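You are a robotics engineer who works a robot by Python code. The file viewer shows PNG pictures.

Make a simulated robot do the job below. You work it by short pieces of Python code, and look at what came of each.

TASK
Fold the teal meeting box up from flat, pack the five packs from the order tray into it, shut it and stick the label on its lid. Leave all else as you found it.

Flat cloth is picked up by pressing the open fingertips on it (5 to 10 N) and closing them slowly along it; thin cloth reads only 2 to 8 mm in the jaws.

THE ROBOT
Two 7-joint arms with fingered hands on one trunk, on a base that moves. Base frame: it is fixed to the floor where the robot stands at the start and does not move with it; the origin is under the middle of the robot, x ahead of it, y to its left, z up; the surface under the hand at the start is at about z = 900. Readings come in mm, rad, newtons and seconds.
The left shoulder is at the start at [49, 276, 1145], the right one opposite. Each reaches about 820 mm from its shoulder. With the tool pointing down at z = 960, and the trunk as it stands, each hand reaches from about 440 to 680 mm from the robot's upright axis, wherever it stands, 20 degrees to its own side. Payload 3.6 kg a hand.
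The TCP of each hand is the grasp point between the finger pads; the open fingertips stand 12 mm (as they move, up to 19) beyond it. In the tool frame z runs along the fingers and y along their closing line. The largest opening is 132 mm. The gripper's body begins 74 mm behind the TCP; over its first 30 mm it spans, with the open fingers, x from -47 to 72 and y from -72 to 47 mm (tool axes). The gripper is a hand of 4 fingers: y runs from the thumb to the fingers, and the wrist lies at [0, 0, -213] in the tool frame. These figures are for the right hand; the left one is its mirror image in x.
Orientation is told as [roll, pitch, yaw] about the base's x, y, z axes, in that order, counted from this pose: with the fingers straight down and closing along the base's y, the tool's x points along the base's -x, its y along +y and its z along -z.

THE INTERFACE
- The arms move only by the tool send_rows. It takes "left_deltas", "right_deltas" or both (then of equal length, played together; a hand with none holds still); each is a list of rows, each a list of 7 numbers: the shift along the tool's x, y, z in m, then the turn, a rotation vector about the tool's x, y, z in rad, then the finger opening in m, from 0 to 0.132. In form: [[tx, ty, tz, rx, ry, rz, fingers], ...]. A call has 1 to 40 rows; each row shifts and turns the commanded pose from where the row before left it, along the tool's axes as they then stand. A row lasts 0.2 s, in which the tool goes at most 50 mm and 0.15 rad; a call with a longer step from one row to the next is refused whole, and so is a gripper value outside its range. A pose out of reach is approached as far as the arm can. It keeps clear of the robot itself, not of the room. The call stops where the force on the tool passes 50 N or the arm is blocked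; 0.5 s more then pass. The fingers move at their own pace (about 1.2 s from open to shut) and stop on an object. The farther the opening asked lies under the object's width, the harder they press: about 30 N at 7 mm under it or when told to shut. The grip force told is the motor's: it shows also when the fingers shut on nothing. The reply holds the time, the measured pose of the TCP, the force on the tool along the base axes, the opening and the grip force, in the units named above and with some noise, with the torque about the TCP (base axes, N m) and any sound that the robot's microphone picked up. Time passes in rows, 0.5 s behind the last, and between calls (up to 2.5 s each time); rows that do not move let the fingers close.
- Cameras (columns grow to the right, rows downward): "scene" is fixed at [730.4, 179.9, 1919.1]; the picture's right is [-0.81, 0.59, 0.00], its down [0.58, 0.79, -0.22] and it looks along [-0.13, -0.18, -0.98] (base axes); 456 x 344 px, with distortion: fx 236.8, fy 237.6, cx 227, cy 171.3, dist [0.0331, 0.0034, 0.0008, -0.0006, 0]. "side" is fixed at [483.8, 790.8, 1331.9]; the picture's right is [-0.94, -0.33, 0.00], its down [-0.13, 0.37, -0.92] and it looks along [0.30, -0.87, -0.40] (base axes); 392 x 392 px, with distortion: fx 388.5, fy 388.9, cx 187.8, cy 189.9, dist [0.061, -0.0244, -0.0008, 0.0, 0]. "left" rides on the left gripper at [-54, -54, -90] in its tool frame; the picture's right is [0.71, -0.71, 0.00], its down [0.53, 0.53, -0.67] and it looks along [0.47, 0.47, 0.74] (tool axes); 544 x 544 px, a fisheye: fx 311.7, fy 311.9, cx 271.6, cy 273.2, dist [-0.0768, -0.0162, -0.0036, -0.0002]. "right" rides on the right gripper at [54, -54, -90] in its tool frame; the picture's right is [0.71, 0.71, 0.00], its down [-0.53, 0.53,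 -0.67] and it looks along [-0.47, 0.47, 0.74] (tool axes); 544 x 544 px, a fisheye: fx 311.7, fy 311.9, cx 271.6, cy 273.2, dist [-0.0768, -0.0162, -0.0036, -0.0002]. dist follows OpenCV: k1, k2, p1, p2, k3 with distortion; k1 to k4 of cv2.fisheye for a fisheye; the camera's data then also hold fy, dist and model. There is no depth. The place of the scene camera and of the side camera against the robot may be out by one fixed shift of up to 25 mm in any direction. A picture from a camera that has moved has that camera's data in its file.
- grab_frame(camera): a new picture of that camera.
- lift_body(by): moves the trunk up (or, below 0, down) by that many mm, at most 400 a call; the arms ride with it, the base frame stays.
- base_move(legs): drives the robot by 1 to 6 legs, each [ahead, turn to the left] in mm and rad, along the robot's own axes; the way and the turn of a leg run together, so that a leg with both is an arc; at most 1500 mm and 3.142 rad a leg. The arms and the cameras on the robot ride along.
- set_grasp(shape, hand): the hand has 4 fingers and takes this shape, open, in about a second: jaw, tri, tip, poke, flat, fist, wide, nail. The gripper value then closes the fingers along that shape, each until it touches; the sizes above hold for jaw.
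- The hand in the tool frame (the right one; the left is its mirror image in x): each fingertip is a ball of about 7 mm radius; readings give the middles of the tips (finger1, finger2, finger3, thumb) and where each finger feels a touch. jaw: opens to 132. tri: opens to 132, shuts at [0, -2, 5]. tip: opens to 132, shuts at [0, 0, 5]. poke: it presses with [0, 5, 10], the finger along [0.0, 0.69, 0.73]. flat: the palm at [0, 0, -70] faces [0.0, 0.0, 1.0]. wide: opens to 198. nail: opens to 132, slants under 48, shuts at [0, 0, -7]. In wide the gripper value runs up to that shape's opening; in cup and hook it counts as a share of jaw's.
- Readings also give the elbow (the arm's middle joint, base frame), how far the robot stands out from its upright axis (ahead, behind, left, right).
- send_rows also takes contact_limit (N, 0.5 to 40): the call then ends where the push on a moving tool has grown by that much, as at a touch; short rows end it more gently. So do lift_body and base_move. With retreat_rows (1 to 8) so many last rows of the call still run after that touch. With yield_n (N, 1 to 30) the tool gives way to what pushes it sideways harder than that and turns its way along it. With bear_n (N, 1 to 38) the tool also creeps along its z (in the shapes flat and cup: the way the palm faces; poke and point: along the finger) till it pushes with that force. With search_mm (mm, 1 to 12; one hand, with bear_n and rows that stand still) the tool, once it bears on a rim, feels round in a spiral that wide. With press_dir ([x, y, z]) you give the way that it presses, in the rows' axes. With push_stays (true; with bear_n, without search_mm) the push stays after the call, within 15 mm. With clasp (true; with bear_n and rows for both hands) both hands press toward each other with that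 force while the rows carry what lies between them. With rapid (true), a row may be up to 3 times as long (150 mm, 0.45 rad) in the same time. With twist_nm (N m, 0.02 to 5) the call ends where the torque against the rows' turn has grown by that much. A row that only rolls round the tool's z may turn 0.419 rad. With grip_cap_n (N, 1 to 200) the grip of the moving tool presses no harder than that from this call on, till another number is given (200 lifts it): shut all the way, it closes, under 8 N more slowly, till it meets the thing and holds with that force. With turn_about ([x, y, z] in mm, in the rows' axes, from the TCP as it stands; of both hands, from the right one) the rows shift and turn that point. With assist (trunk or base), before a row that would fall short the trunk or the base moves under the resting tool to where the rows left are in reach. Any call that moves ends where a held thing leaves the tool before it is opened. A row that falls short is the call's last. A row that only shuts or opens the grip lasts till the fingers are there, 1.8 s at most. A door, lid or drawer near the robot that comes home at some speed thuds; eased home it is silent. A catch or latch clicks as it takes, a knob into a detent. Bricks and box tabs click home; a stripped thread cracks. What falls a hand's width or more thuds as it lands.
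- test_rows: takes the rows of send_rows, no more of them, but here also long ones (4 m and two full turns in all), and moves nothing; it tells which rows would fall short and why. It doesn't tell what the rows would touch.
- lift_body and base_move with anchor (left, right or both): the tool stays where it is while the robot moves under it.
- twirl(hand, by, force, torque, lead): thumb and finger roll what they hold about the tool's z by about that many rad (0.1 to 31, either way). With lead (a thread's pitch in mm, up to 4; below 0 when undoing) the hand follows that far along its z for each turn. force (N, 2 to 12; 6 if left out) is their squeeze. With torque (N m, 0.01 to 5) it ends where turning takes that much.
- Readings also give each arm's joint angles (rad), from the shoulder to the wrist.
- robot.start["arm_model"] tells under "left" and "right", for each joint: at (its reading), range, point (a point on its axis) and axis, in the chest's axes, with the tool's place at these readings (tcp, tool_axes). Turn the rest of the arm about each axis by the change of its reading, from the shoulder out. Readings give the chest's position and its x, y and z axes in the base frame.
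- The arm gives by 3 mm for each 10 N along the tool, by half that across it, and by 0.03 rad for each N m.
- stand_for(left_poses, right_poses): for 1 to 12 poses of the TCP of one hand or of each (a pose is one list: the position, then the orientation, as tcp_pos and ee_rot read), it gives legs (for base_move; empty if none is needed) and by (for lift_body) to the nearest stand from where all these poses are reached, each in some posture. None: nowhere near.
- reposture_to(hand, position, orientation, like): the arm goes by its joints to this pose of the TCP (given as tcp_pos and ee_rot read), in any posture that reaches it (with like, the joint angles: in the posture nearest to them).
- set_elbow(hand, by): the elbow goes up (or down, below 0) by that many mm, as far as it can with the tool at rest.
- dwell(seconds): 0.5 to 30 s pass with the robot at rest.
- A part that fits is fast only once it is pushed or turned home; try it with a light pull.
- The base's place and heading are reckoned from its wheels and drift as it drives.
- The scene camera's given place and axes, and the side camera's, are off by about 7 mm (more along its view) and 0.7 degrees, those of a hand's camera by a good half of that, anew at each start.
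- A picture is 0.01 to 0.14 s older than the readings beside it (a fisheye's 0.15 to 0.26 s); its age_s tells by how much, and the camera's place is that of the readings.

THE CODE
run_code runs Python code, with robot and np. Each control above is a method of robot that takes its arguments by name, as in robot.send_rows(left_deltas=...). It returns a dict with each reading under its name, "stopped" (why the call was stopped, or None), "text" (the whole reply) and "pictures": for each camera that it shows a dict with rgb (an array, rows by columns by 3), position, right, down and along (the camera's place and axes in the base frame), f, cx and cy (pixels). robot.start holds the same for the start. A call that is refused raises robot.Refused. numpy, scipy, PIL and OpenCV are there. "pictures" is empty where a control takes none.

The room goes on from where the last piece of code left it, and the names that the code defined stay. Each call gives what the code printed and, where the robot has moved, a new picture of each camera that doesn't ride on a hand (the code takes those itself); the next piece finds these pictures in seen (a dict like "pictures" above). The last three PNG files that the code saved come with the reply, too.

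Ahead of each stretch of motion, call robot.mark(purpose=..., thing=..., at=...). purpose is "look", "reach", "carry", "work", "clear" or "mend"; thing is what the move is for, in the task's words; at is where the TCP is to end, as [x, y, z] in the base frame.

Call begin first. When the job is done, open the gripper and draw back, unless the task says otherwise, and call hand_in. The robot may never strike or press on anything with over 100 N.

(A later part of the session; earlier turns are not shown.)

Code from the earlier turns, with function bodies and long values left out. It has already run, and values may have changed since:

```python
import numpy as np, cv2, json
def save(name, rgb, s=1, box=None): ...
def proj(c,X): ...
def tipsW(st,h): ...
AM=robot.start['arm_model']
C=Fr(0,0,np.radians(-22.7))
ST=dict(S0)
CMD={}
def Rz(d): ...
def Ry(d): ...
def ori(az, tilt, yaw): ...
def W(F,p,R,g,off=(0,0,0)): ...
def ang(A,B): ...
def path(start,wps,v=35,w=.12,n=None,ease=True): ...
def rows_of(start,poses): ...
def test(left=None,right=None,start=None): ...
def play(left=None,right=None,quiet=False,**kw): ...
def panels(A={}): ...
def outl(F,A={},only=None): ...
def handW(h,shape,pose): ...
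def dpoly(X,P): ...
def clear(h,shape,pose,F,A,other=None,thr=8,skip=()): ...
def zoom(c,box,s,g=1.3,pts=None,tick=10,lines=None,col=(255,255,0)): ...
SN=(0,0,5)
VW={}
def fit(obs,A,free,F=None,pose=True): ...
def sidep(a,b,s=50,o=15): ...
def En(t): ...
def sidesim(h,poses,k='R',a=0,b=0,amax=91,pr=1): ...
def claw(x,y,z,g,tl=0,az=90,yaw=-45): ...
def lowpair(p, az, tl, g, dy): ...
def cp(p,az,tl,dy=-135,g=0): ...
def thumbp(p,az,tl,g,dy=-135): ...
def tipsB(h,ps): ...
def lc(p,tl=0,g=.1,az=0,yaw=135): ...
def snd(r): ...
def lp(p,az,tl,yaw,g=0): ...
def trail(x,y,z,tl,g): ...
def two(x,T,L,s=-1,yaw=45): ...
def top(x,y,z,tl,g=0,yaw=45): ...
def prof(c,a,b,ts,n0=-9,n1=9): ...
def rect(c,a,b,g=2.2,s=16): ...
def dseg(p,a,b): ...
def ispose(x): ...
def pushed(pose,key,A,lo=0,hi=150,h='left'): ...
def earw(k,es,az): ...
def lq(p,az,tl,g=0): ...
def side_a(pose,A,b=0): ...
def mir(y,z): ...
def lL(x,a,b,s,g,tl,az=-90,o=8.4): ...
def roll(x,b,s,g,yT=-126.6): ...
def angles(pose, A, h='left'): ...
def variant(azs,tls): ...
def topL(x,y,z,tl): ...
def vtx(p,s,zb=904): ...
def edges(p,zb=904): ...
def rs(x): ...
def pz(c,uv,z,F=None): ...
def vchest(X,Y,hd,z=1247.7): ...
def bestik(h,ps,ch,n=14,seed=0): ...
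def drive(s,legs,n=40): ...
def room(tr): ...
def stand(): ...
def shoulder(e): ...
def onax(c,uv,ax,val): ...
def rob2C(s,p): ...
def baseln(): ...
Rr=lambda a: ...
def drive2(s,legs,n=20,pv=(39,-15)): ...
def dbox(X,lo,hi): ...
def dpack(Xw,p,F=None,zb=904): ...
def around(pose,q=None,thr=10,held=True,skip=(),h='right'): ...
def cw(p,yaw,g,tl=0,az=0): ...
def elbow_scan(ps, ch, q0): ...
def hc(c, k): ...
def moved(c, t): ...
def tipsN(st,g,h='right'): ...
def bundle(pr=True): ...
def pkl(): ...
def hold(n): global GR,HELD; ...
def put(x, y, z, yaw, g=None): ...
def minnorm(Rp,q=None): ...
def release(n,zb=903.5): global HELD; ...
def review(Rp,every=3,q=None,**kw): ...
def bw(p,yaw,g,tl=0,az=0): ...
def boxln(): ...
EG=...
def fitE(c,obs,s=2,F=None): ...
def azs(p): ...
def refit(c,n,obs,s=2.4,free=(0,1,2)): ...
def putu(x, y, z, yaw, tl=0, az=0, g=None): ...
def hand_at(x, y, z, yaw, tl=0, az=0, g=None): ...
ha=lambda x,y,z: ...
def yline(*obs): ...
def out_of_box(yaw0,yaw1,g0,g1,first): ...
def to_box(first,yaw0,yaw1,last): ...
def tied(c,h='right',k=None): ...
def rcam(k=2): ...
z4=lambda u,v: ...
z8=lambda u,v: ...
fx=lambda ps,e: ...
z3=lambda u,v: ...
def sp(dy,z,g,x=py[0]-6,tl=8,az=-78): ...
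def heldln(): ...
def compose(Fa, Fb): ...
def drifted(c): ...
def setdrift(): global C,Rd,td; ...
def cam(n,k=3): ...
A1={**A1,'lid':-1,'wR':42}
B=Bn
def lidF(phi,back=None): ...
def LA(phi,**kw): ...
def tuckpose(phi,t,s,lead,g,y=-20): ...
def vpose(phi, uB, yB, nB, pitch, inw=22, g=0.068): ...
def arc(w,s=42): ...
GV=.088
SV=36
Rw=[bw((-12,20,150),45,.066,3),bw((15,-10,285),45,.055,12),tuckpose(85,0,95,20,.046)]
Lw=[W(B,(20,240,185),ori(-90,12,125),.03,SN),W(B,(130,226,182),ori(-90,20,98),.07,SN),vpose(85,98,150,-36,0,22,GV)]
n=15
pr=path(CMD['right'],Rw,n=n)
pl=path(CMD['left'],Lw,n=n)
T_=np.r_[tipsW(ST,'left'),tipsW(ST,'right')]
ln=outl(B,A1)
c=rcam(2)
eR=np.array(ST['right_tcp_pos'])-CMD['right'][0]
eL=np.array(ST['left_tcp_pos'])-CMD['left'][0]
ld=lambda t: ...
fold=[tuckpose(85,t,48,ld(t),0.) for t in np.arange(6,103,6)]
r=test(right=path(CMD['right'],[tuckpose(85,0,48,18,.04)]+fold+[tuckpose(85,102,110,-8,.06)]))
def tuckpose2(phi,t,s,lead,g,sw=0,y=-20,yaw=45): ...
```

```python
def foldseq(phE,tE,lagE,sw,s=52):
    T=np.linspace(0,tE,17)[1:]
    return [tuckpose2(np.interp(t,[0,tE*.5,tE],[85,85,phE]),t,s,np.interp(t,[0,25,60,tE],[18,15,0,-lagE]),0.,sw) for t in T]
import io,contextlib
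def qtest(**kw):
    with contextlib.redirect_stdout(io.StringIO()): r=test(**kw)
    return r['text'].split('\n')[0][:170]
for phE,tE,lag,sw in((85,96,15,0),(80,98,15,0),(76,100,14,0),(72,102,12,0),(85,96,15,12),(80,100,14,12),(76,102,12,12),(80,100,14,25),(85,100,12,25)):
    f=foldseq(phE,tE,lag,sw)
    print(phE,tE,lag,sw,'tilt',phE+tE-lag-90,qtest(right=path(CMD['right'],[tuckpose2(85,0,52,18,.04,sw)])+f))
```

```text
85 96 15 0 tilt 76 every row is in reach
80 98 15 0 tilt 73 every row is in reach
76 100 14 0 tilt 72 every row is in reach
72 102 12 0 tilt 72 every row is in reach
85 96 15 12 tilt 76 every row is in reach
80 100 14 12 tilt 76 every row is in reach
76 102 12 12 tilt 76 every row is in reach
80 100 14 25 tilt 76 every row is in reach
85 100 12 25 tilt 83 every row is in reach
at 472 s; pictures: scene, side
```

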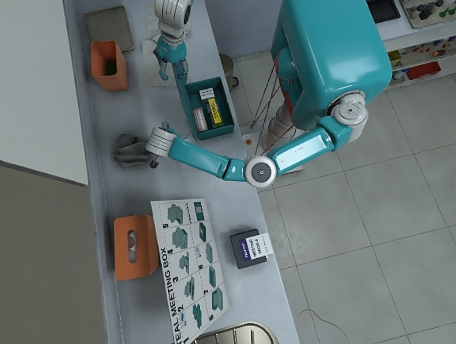

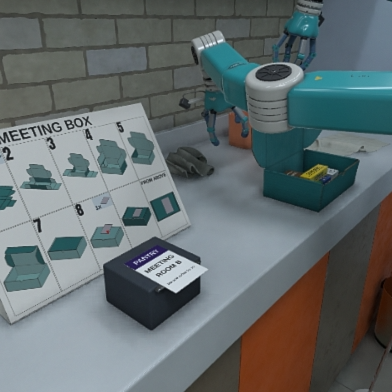

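```python
SW=12; ST_=52
p0=fx(tuckpose2(85,0,ST_,16,.042,SW),eR)
pr=path(CMD['right'],[fx(tuckpose2(85,0,76,18,.046,SW*.5),eR),p0],n=5)
for ps in pr: print(clear('right','jaw',(ps[0]+eR,ps[1],ps[2]),B,A1,thr=12))
robot.mark(purpose='reach',thing='tuck flap of the box lid',at=[float(x) for x in p0[0]])
r=play(right=pr+[(p0[0],p0[1],0.)],grip_cap_n=12)
print(ST.get('right_touch'))
T_=np.r_[tipsW(ST,'left'),tipsW(ST,'right')]; ln=outl(B,A1)
c=rcam(2); save('c.png',zoom(c,(0,0,544,544),2,lines=ln,pts=T_,tick=50)); cr=c
print(B.l(tipsW(ST,'right')).round(1))
```

```text
{}
{'tuck': (12, 'tip0')}
{'tuck': (11, 'tip0')}
{'tuck': (8, 'f3')}
{'tuck': (7, 'f3')}
t 475.1 stopped: None
left pos [ 738.6  115.1 1074.3] err [ 2.1  0.3 -0.6] rerr [-0.002  0.005  0.003] F [ 0.9  1.2 -0.2] w 87.3 0.0 q [ 1.4   0.63 -0.89  0.98 -1.51  1.58  0.66] elb [ 485.  328. 1216.]
right pos [ 660.7  -60.6 1181.6] err [ 2.   1.7 -1.5] rerr [ 0.001  0.007 -0.   ] F [0.2 0.6 0.3] w 3.0 12.0 q [ 1.93  0.62 -1.42  1.28 -1.21  1.36  1.79] elb [ 455. -343. 1357.]
  > right_touch: [[7.2, -3.1, 11.4], [-4.1, 5.9, 9.6], [-6.7, 3.0, 5.1], [1.9, -5.6, 3.9]]
  > right joints allow a turn about the tool's z of: [1.222, -4.712]
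[[7.2, -3.1, 11.4], [-4.1, 5.9, 9.6], [-6.7, 3.0, 5.1], [1.9, -5.6, 3.9]]
[[ 91.1 -26.6 271.2]
 [ 91.6 -15.4 274.9]
 [103.2 -14.  277.5]
 [102.4 -25.7 275. ]]
at 475 s; pictures: scene, side, c.png
```

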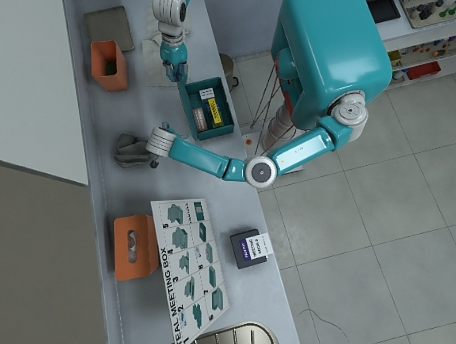

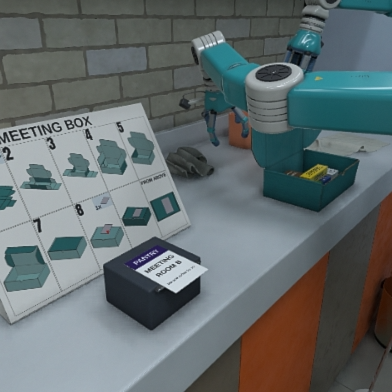

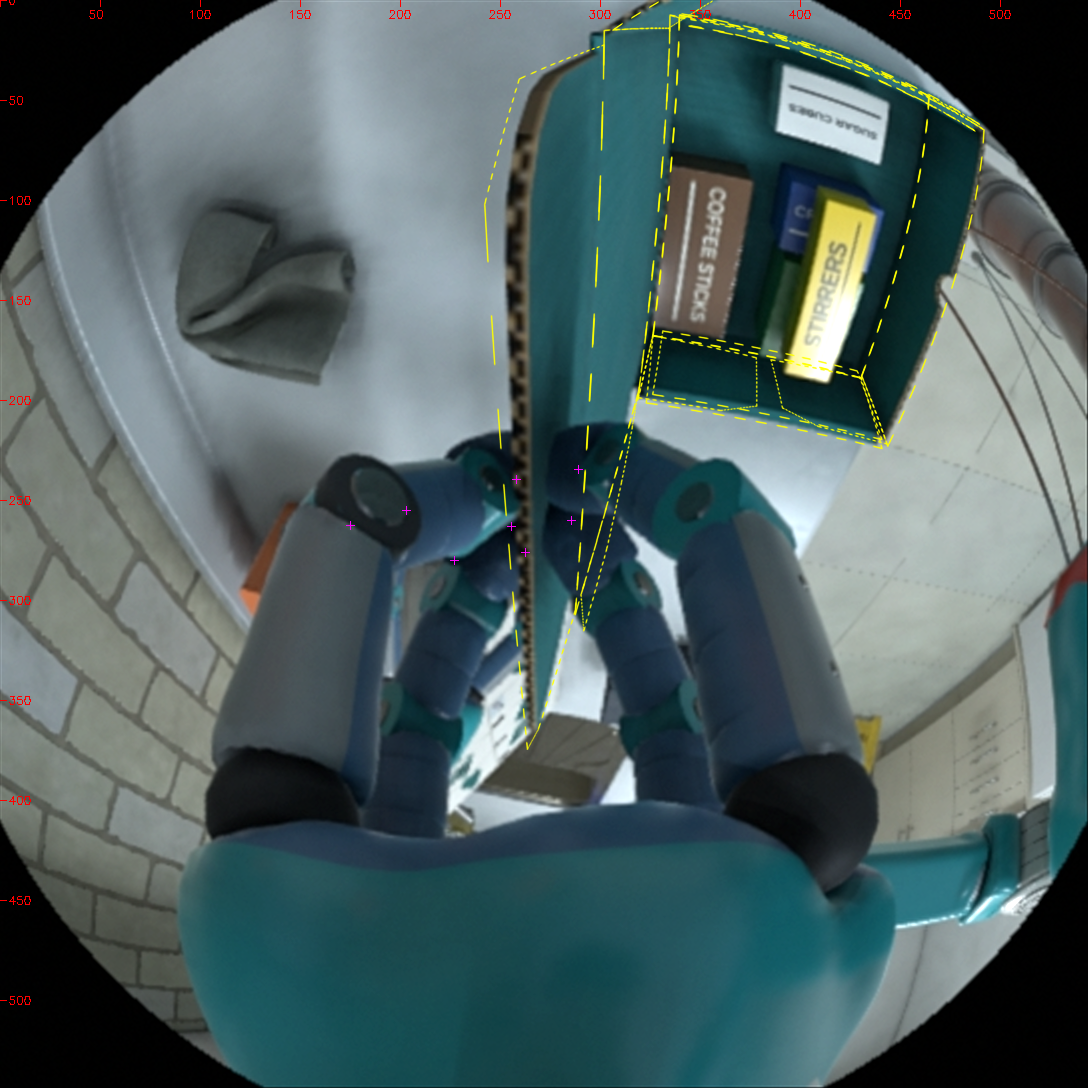

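```python
q0=tuckpose2(81,16,51,4,0.,SW); off=CMD['right'][0]-q0[0]; print(B.R.T@off,ang(q0[1],CMD['right'][1]))
eR=np.array(ST['right_tcp_pos'])-CMD['right'][0]; print(B.R.T@(off+eR))
N=18; k=np.linspace(0,1,N+1)[1:]; k=(1-np.cos(np.pi*k))/2*.5+k*.5
PH=np.interp(k,[0,1],[81,73]); TT=np.interp(k,[0,1],[16,99]); LD=np.interp(k,[0,1],[4,-5]); WW=np.interp(k,[0,.15,1],[-30,-8,98])
RA=[(lambda p:(p[0]+off,p[1],0.))(tuckpose2(a,t,51,l,0.,SW)) for a,t,l in zip(PH,TT,LD)]
LAa=[fx(vpose(a,98,*arc(w,SV),0,22,GV),eL) for a,w in zip(PH,WW)]
print(B.l(CMD['left'][0]).round(),B.l(LAa[0][0]).round())
for i in range(0,N,2):
    A=LA(PH[i],tuck=TT[i],wL=max(0,WW[i])); ps=(LAa[i][0]+eL,)+LAa[i][1:]
    print(i,round(PH[i]),round(TT[i]),round(WW[i]),pushed(ps,'wL',A,-20,140),clear('left','jaw',ps,B,A,other=('right','jaw',RA[i]),skip=('wL',)))
k2=np.array([.15,.45,.8,1])
RB=[(lambda p:(p[0]+off,p[1],0.))(tuckpose2(73+12*x,99-31*x,51,-5+5*x,0.,SW)) for x in k2]
LB=[fx(vpose(73+12*x,98,*arc(98,SV),0,22,GV),eL) for x in k2]
print(qtest(left=LAa+LB,right=RA+RB))
print(max(np.abs(np.array(rows_of(CMD['right'],RA+RB))[:,3:6]).max(1)))
```

```text
[-3.586 -2.035  2.68 ] 0.0
[-1.499 -0.431  1.219]
[177. 152. 173.] [168. 138. 172.]
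0 81 19 -25 (np.float64(-1.0), 'f1', [110.0, 152.0, 205.0]) {}
2 80 26 -13 (np.float64(7.0), 'f1', [104.0, 157.0, 206.0]) {}
4 79 35 2 (np.float64(16.0), 'f1', [100.0, 157.0, 201.0]) {}
6 78 46 18 (np.float64(27.0), 'f1', [91.0, 158.0, 203.0]) {}
8 77 58 36 (np.float64(39.0), 'f1', [82.0, 155.0, 205.0]) {}
10 76 69 53 (np.float64(52.0), 'tip1', [82.0, 136.0, 175.0]) {'lid': (6, 'f2'), 'tuck': (6, 'f2')}
12 75 80 70 (np.float64(69.0), 'tip1', [77.0, 128.0, 176.0]) {'lid': (-1, 'f2'), 'tuck': (-1, 'f2')}
14 74 89 83 (np.float64(83.0), 'tip1', [75.0, 120.0, 178.0]) {'lid': (-6, 'f2'), 'tuck': (-6, 'f2')}
16 73 96 94 (np.float64(93.0), 'tip1', [74.0, 114.0, 178.0]) {'lid': (-8, 'f2'), 'tuck': (-8, 'f2')}
every row is in reach
0.05915110250798233
at 475 s; pictures: scene, side
```

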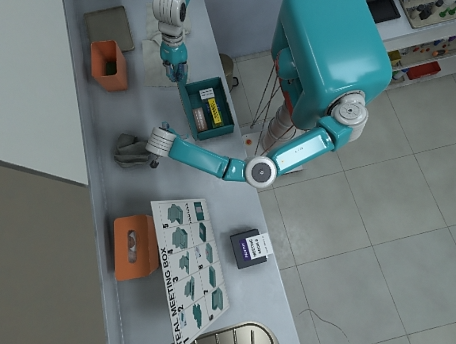

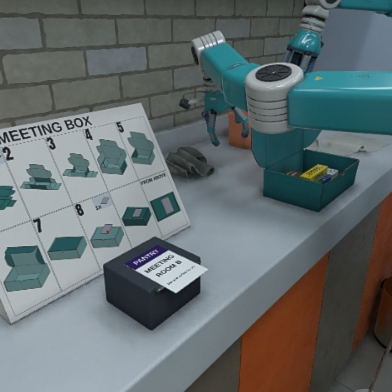

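```python
WW=np.interp(k,[0,.15,1],[-36,-12,97])
LAa=[fx(vpose(a,98,*arc(w,SV),(a-85)*min(1,x*2),22,GV),eL) for a,w,x in zip(PH,WW,k)]
for i in (0,6,12,17):
    A=LA(PH[i],tuck=TT[i],wL=max(0,WW[i])); ps=(LAa[i][0]+eL,)+LAa[i][1:]
    print(i,pushed(ps,'wL',A,-20,140),clear('left','jaw',ps,B,A,other=('right','jaw',RA[i]),skip=('wL',)))
t_=qtest(left=LAa,right=RA); print(t_)
if 'every row' in t_:
    robot.mark(purpose='work',thing='tuck flap and left wing of the box lid',at=[float(x) for x in RA[-1][0]])
    r=play(left=LAa+LAa[-1:],right=RA+RA[-1:]); print(r['stopped'],snd(r),ST.get('left_touch'))
    A2=LA(73,tuck=99,wL=97)
    T_=np.r_[tipsW(ST,'left'),tipsW(ST,'right')]; ln=outl(B,A2)
    c=cam('side',4); save('a.png',zoom(c,(190,20,392,230),4,lines=ln,pts=T_))
    c=cam('left',2); save('b.png',zoom(c,(0,0,544,544),2,lines=ln,pts=T_,tick=50)); cl=c
    c=rcam(2); save('c.png',zoom(c,(0,0,544,544),2,lines=ln,pts=T_,tick=50)); cr=c
```

```text
0 (np.float64(-4.0), 'f1', [113.0, 150.0, 205.0]) {}
6 (np.float64(22.0), 'f1', [96.0, 158.0, 203.0]) {}
12 (np.float64(67.0), 'tip1', [78.0, 129.0, 176.0]) {'lid': (8, 'f2'), 'tuck': (8, 'f2')}
17 (np.float64(96.0), 'tip1', [75.0, 112.0, 178.0]) {'lid': (1, 'f2'), 'tuck': (1, 'f2')}
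every row is in reach
t 479.5 stopped: None
left pos [ 686.    78.4 1073.9] err [ 2.   3.7 -0.5] rerr [-0.002 -0.004 -0.002] F [ 0.4  3.1 -0.7] w 88.3 0.0 q [ 1.4   0.58 -0.9   1.04 -1.4   1.68  0.83] elb [ 491.  318. 1210.]
right pos [ 634.3  -61.6 1133.2] err [3.3 1.4 2.1] rerr [-0.001  0.009 -0.001] F [-1.6 -5.2  2.8] w 3.4 12.7 q [ 1.93  0.62 -1.86  2.19 -2.86  1.44  3.01] elb [ 459. -347. 1347.]
  > left_touch: [-, [3.7, 54.4, 12.1], -, -]
  > right_touch: [[3.8, -2.7, 4.6], [-1.4, 5.4, 6.6], [-4.6, 2.6, 4.7], [1.5, -5.6, 5.1]]
  > left joints allow a turn about the tool's z of: [3.84, -2.094]
  > right joints allow a turn about the tool's z of: [0.0, -1.92]
None None [None, [3.7, 54.4, 12.1], None, None]
at 479 s; pictures: scene, side, a.png, b.png, c.png
```

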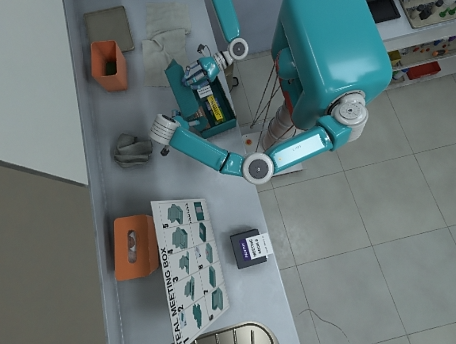

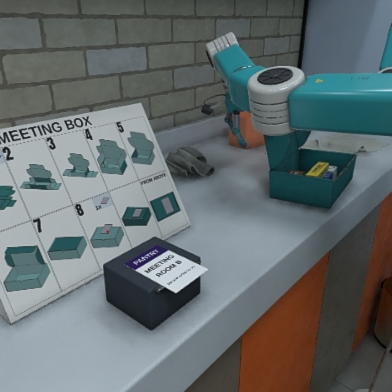

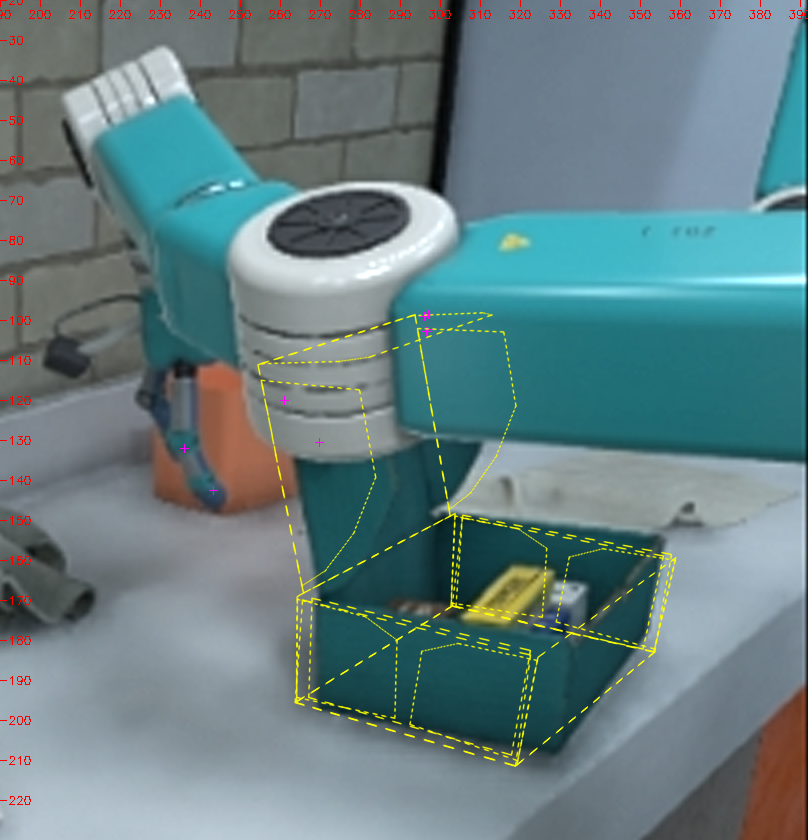

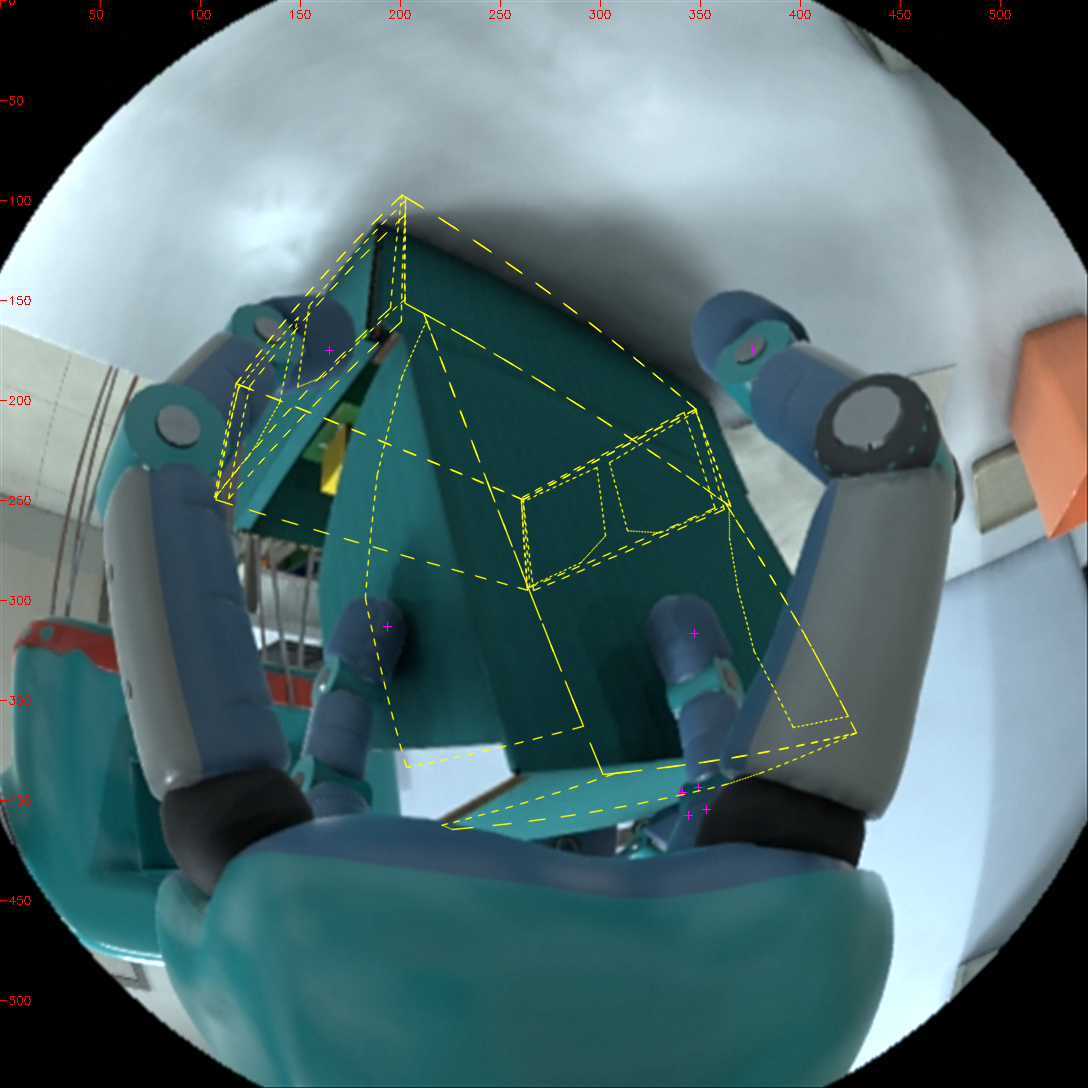

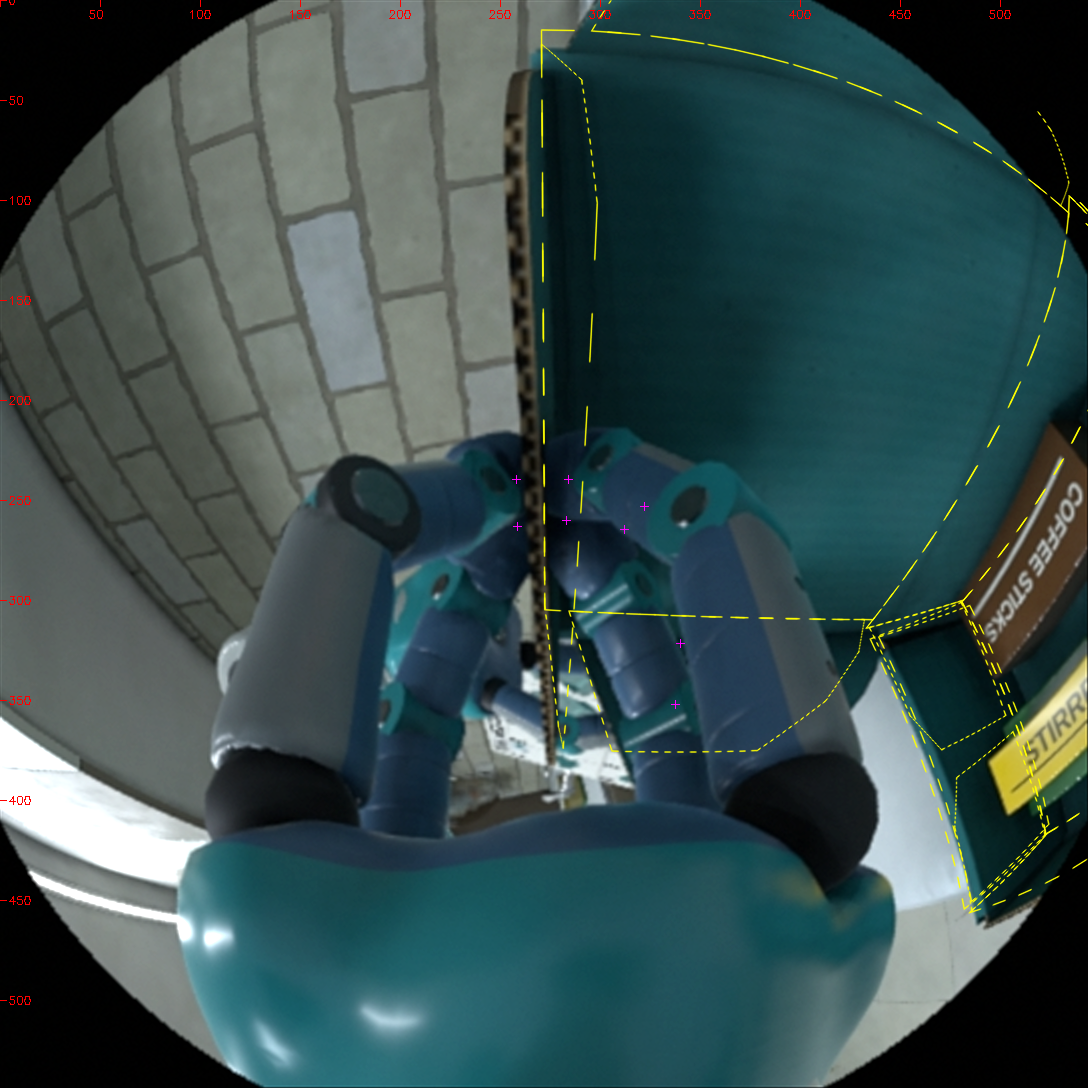

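```python
sc=cam('scene',6); u,v=np.round(proj(sc,B.w([30,0,40]))); 
save('a.png',zoom(sc,(u-50,v-56,u+50,v+56),9,lines=None,pts=T_))
sd=cam('side',6); save('b.png',zoom(sd,(250,120,380,230),8,lines=None,pts=T_))
save('c.png',zoom(cl,(80,80,460,460),3,pts=T_,tick=20))
print(list(EG.keys()) if hasattr(EG,'keys') else EG)
```

```text
(c, obs, s=2, F=None)
['ff', 'fb', 'fr', 'fl', 'tli', 'tlo', 'tri', 'tro', 'tf', 'tfc', 'hin']
at 479 s; pictures: a.png, b.png, c.png
```

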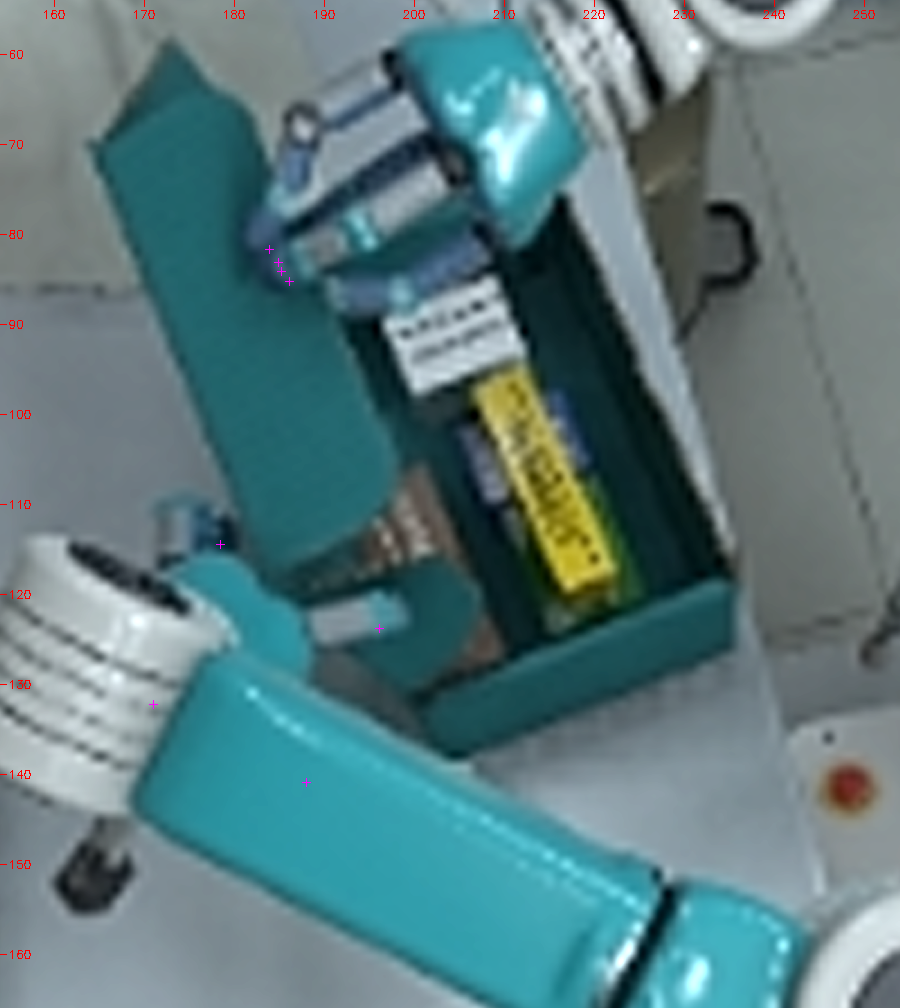

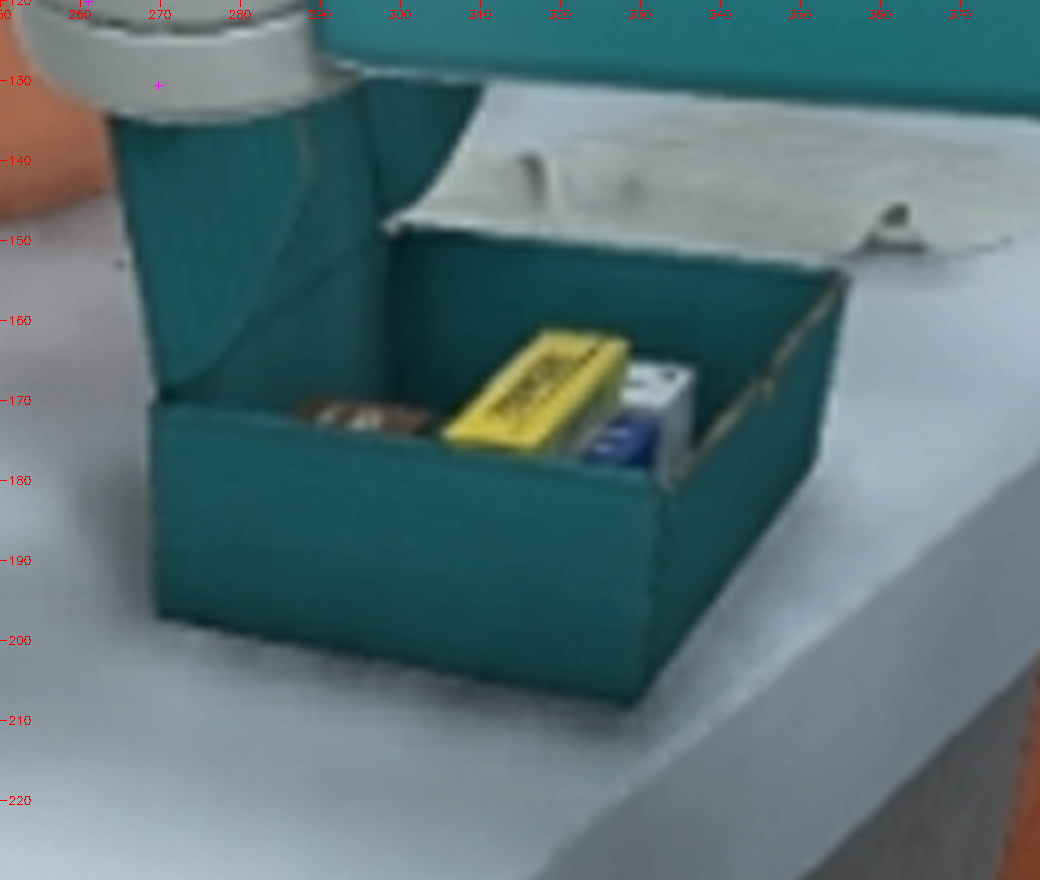

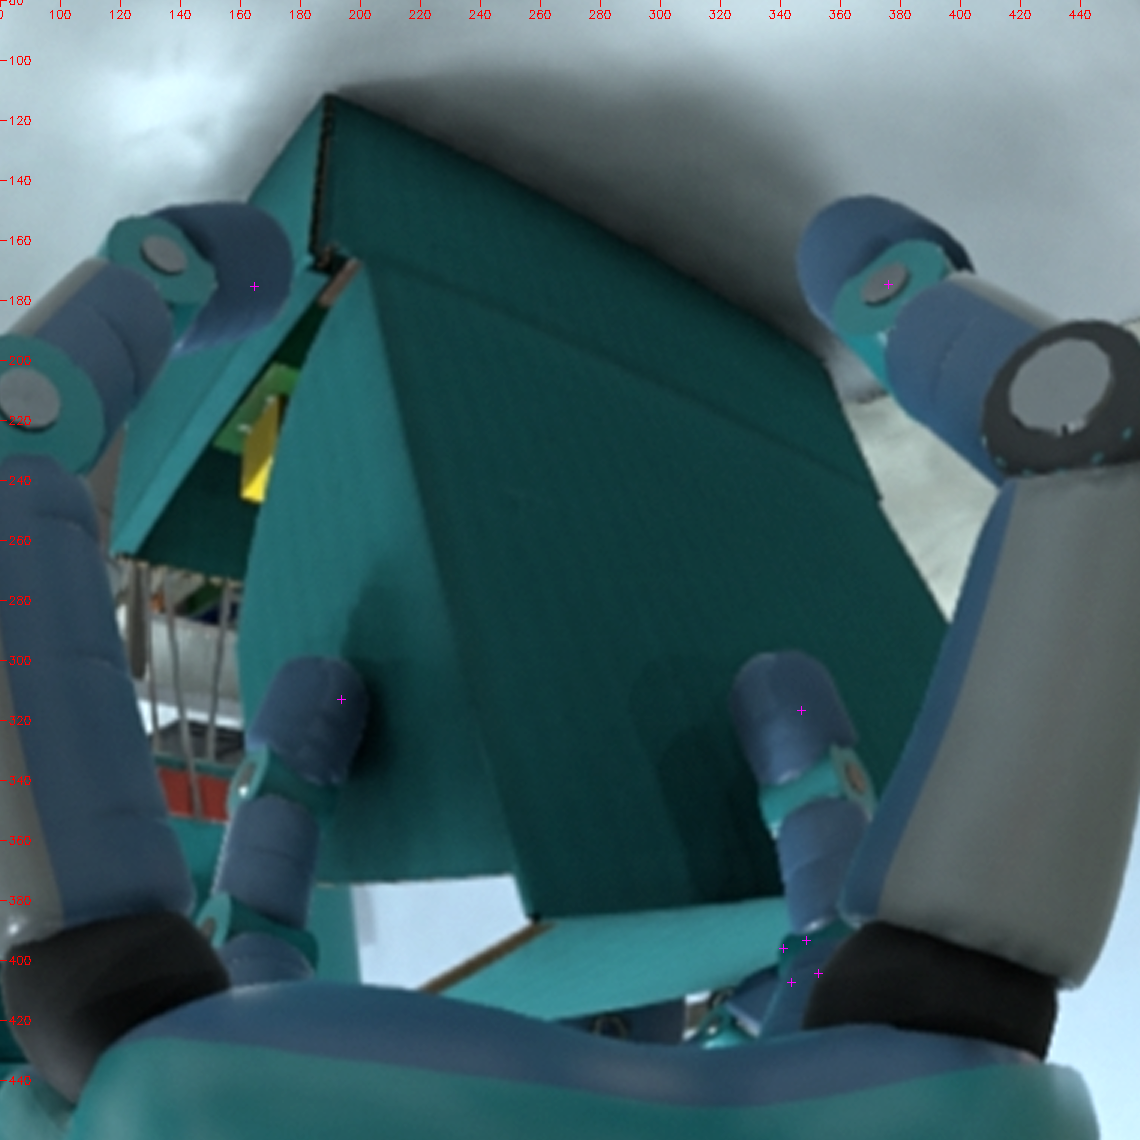

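```python
VW['s']=(sc,u-50,v-56,9,0); VW['d']=(sd,250,120,8,0); VW['l']=(cl,80,80,3,0); VW['r']=(cr,0,0,2,0)
obs=[('s',93,148,'lid',1),('s',268,572,'lid',2),('s',270,180,'tuck',(2,3)),('s',385,410,'tuck',(2,3)),('s',172,38,'wR',4),('s',733,645,'outL',0),('s',462,760,'outL',1),('s',728,582,'outL',3),('s',565,197,'front',0),
('d',160,617,'outL',1),('d',635,707,'outL',0),('d',152,405,'outL',2),('d',650,478,'outL',3),('d',850,275,'front',0),('d',815,468,'front',1),('d',305,160,'wL',(3,4)),
('l',328,92,'outL',1),('l',825,362,'back',0),('l',882,497,'back',1),('l',362,262,'lid',3),('l',535,920,'lid',2),('l',515,875,'wL',5),('l',320,885,'wL',(4,5)),('l',242,660,'wL',(3,4)),('l',420,992,'tuck',(4,5)),('l',112,552,'outL',3)]
Bold=B
B2,A2=fit(obs,A2,['lid','tuck','wL','wR'])
B3,A3=fit([o for o in obs if o[0]!='l'],A2,['lid','tuck','wL','wR'])
ln=outl(B2,A2)
save('a.png',np.hstack([zoom(sc,(u-50,v-56,u+50,v+56),7,lines=ln,pts=T_)[:770],zoom(sd,(250,120,380,230),7,lines=ln,pts=T_)[:770]]))
save('b.png',zoom(cl,(0,0,544,544),2,lines=ln,pts=T_,tick=50)); save('c.png',zoom(cr,(0,0,544,544),2,lines=ln,pts=T_,tick=50))
print(B2.l(T_).round(1))
print([C.l(B2.w([x,y,0])).round() for x in(-76,76) for y in(-119,119)])
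```

```text
shift [ -1.4 -11.4   7.4] {'lid': -13.1, 'tuck': 97.4, 'wL': 84.5, 'wR': 43.3} C [562.9 -53.1 902. ] 8.9
res [[-0.9, -1.0], [2.1, 7.3], [2.8, 0.0], [-1.3, 0.0], [0.1, -0.6], [1.1, 4.0], [-2.6, 2.6], [4.4, 4.0], [-1.6, -6.6], [-0.3, -0.5], [-0.9, 3.1], [5.1, 0.7], [2.8, 4.6], [-0.1, 4.3], [-2.3, 3.0], [-0.4, 0.0], [0.8, 0.5], [0.7, -1.2], [0.7, 3.8], [-1.2, 2.3], [1.1, 2.1], [0.8, -0.9], [-3.8, 0.0], [-0.5, 0.0], [-0.1, 0.0], [2.9, -4.1]]
shift [ -0.2 -14.9   7.5] {'lid': -13.1, 'tuck': 95.8, 'wL': 81.6, 'wR': 46.3} C [564.2 -56.7 902. ] 9.0
res [[-2.6, -2.8], [0.9, 5.5], [2.0, 0.0], [-1.9, 0.0], [0.4, -1.9], [-0.2, 1.8], [-3.8, 0.7], [3.1, 1.8], [-3.3, -8.6], [0.4, -1.4], [-0.5, 2.0], [5.8, -0.0], [3.2, 3.7], [-0.3, 3.5], [-2.4, 2.0], [-0.0, 0.0]]
[[142.7 155.9 149. ]
 [ 90.6 116.  177.1]
 [138.4  61.1 187.2]
 [189.9 102.5 157.4]
 [ 73.3 -24.  225.4]
 [ 72.5 -13.9 226.1]
 [ 74.6 -12.9 235.7]
 [ 75.4 -24.5 235. ]]
[array([ 506., -182.,  902.]), array([469.,  53., 902.]), array([ 656., -159.,  902.]), array([620.,  76., 902.])]
at 479 s; pictures: a.png, b.png, c.png
```

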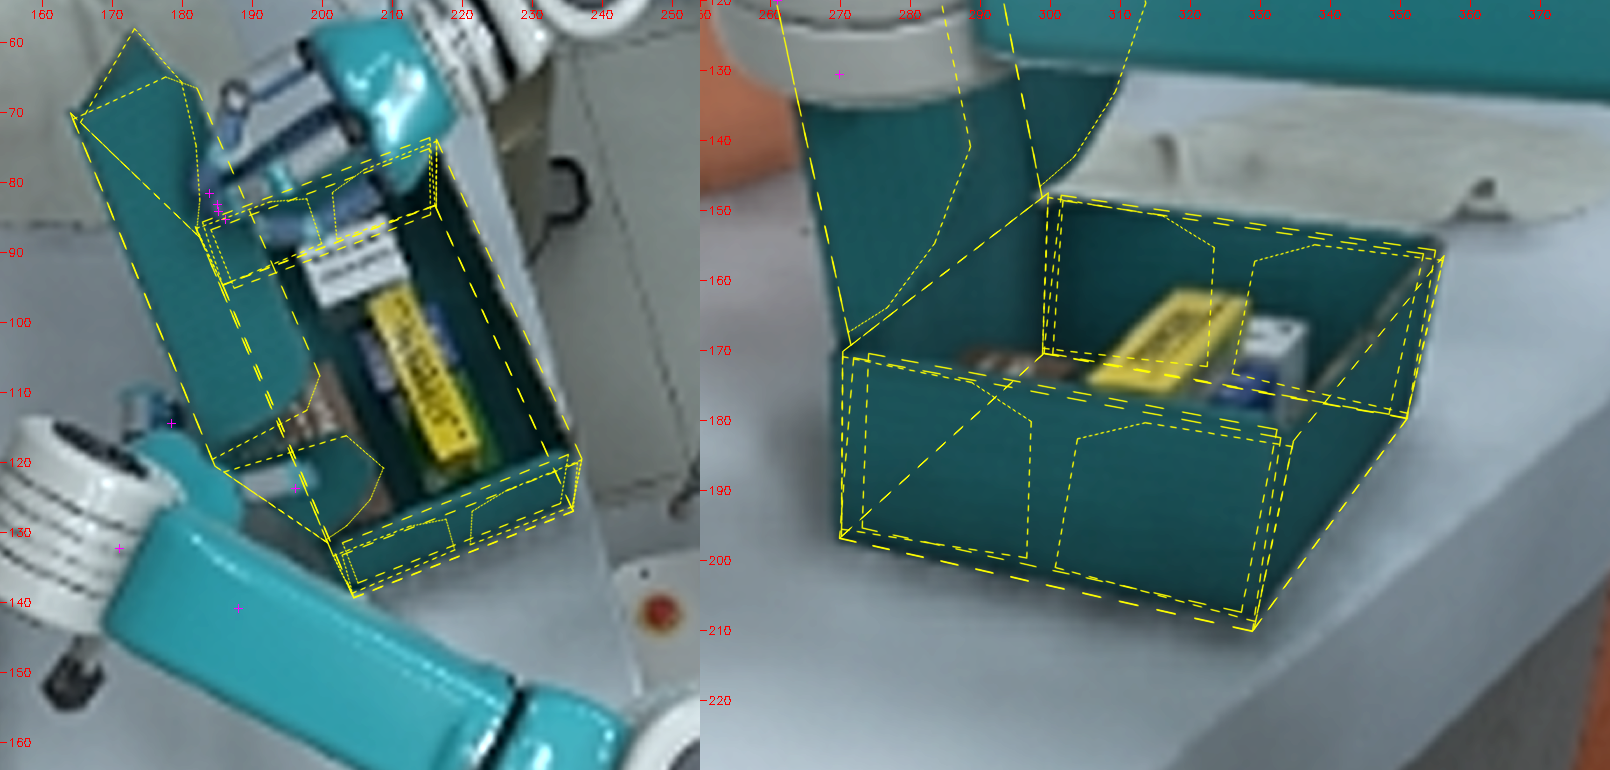

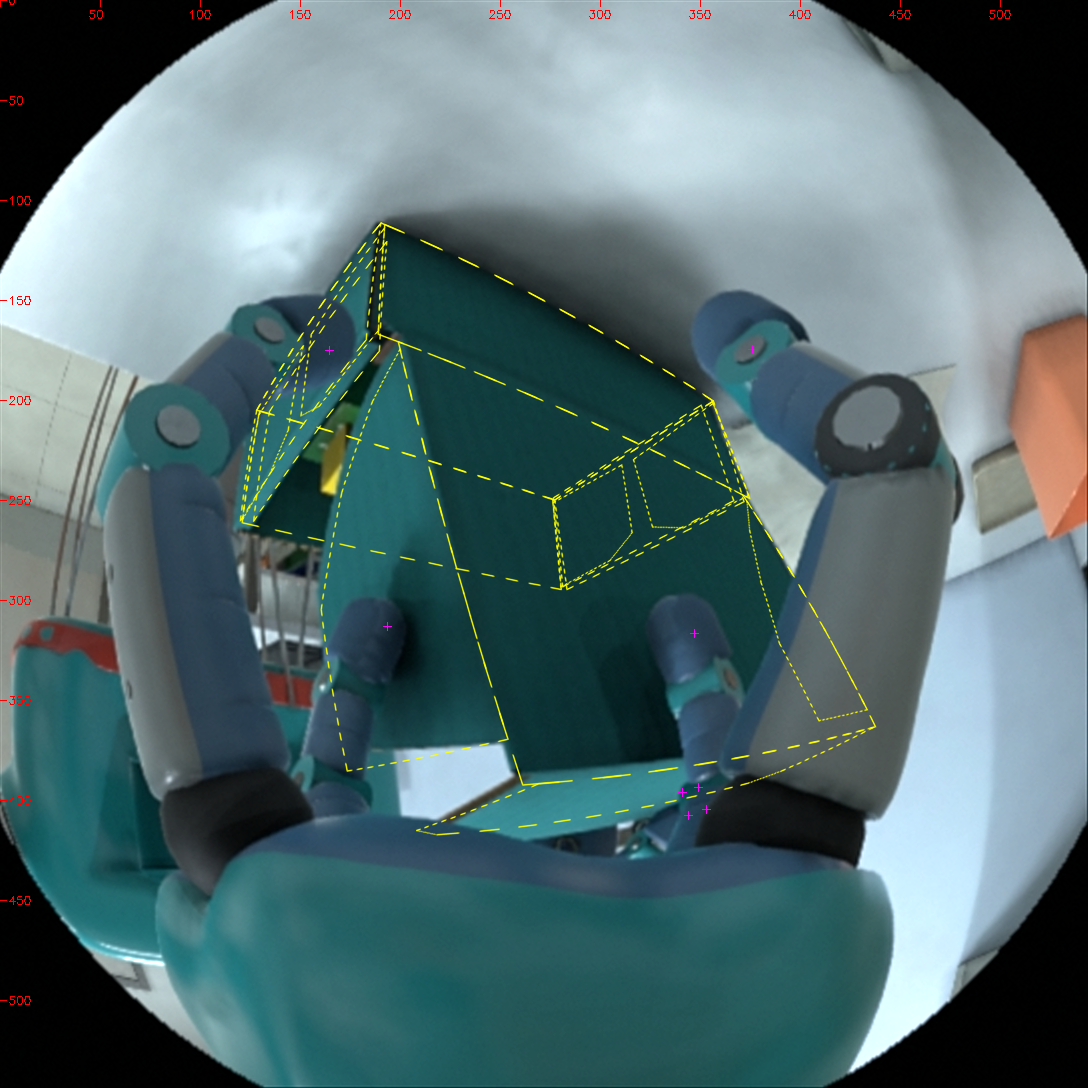

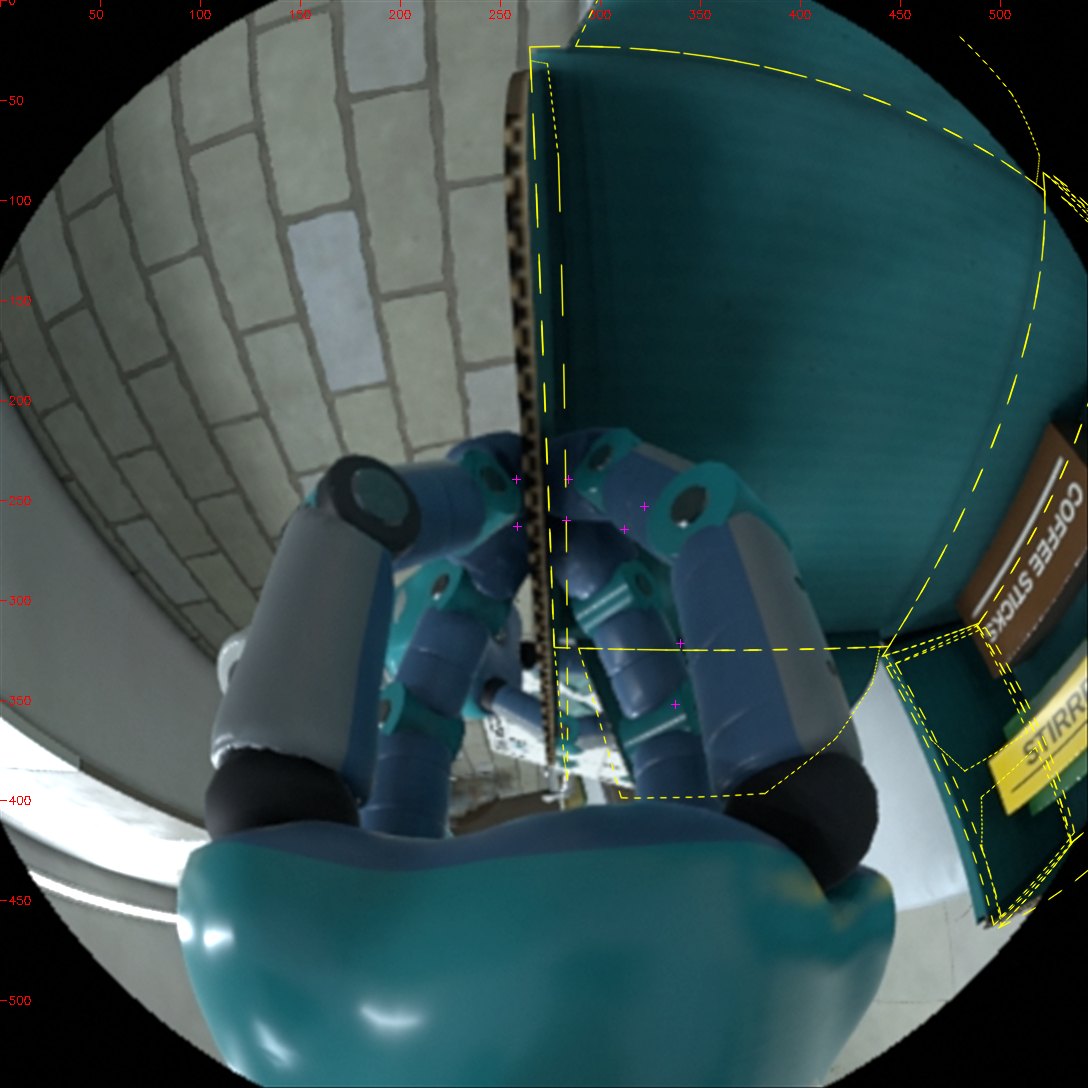

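```python
B=B2
def vp(h,phi,uB,yB,nB,pitch,inw=22,g=.088,F=None):
    sg=1 if h=='left' else -1
    H,u,n=lidF(phi); R_=Ry(-pitch)@ori(-90*sg,inw,90); r_=g*500+7; tips=np.array([[r_,0,5],[0,r_,5],[-r_,0,5],[0,-r_,5]]); w=tips@ori(0,0,90).T; iB=w[:,0].argmin()
    return W(F or B,H+uB*u+nB*n+[0,sg*yB,0],R_,g,tips[iB])
eL=np.array(ST['left_tcp_pos'])-CMD['left'][0]; eR=np.array(ST['right_tcp_pos'])-CMD['right'][0]; print(B.R.T@eL,B.R.T@eR)
eL0=np.array([2.2,0.5,-0.3])
# right: from the present pinch to the lid upright, tuck at rest
pc,Rc,_=CMD['right']; sn=pc+Rc@np.array(SN,float); print('snout cmd',B.l(sn),'meas',B.l(sn+eR))
def tk(phi,t,s=51): H,u,n=lidF(phi); a=np.radians(phi+t); return H+151*u+s*np.array([np.cos(a),0,np.sin(a)])
k2=np.array([.1,.28,.5,.72,.9,1]); RB=[]
for x in k2:
    d=tk(73+12*x,97-30*x)-tk(73,97)+np.array([0,0,-1.])*x; R_=B.R@Ry(20*x)@B.R.T@Rc
    RB.append((sn+B.R@d-R_@np.array(SN,float),R_,0.))
print([round(float(np.degrees(np.arccos(-p[1][2,2])))) for p in RB])
# left: back along the wing's arc, then out to a longer lever
Lp=[]
for x,w,s in zip(k2,(81,73,63,54,47,43),(23,23,23,24,30,36)):
    a=73+12*x; ps=vp('left',a,101-3*x,*arc(w,s),(a-85)); R_=B.R@Rz(-7.4*(1-x))@B.R.T@ps[1]
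    tip=ps[0]+ps[1]@np.array([0,51,5.]); Lp.append((tip-R_@np.array([0,51,5.])-eL0,R_,GV))
print(B.l(CMD['left'][0]).round(1),[B.l(p[0]).round().tolist() for p in Lp])
print(B.l(vp('left',85,98,116,36,0)[0]+vp('left',85,98,116,36,0)[1]@np.array([0,51,5.])))
A3=LA(85,tuck=67,wL=52,wR=43)
pe,Re,_=RB[-1]
Rw=[(pe,Re,.06),(pe-Re[:,2]*42+B.R@[0,-8,6],Re,.075),W(B,(0,-150,285),Ry(-38)@ori(90,18,62),.085,SN),W(B,(70,-195,235),Ry(-14)@ori(90,22,84),GV,SN),vp('right',85,98,*arc(22,44),0)]
pr=path(Rw[0],Rw[1:],v=28)
for ps in pr: print(B.l(ps[0]).round(),clear('right','jaw',ps,B,A3,other=('left','jaw',Lp[-1]),thr=14))
print(qtest(right=RB+Rw[:1]+pr,left=Lp))
```

```text
[ 2.577  3.368 -0.46 ] [3.451 0.867 2.1  ]
snout cmd [ 70.645 -19.846 228.   ] meas [ 74.096 -18.979 230.1  ]
[75, 72, 67, 63, 59, 57]
[139.4 107.7 172.4] [[137.0, 115.0, 172.0], [135.0, 119.0, 173.0], [133.0, 123.0, 174.0], [130.0, 128.0, 176.0], [125.0, 135.0, 177.0], [120.0, 141.0, 178.0]]
[ 53.84  116.    174.584]
[ 31. -23. 259.] {}
[ 12. -29. 276.] {}
[ -4. -47. 283.] {}
[ -7. -72. 286.] {}
[ -8. -99. 287.] {}
[  -7. -125.  288.] {}
[  -4. -148.  289.] {}
[   5. -166.  286.] {}
[  19. -180.  277.] {}
[  38. -192.  264.] {}
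[  59. -197.  248.] {}
[  78. -194.  231.] {}
[  96. -186.  214.] {}
[ 113. -175.  198.] {}
[ 127. -160.  182.] {}
[ 132. -154.  177.] {}
every row is in reach
at 479 s; pictures: scene, side
```

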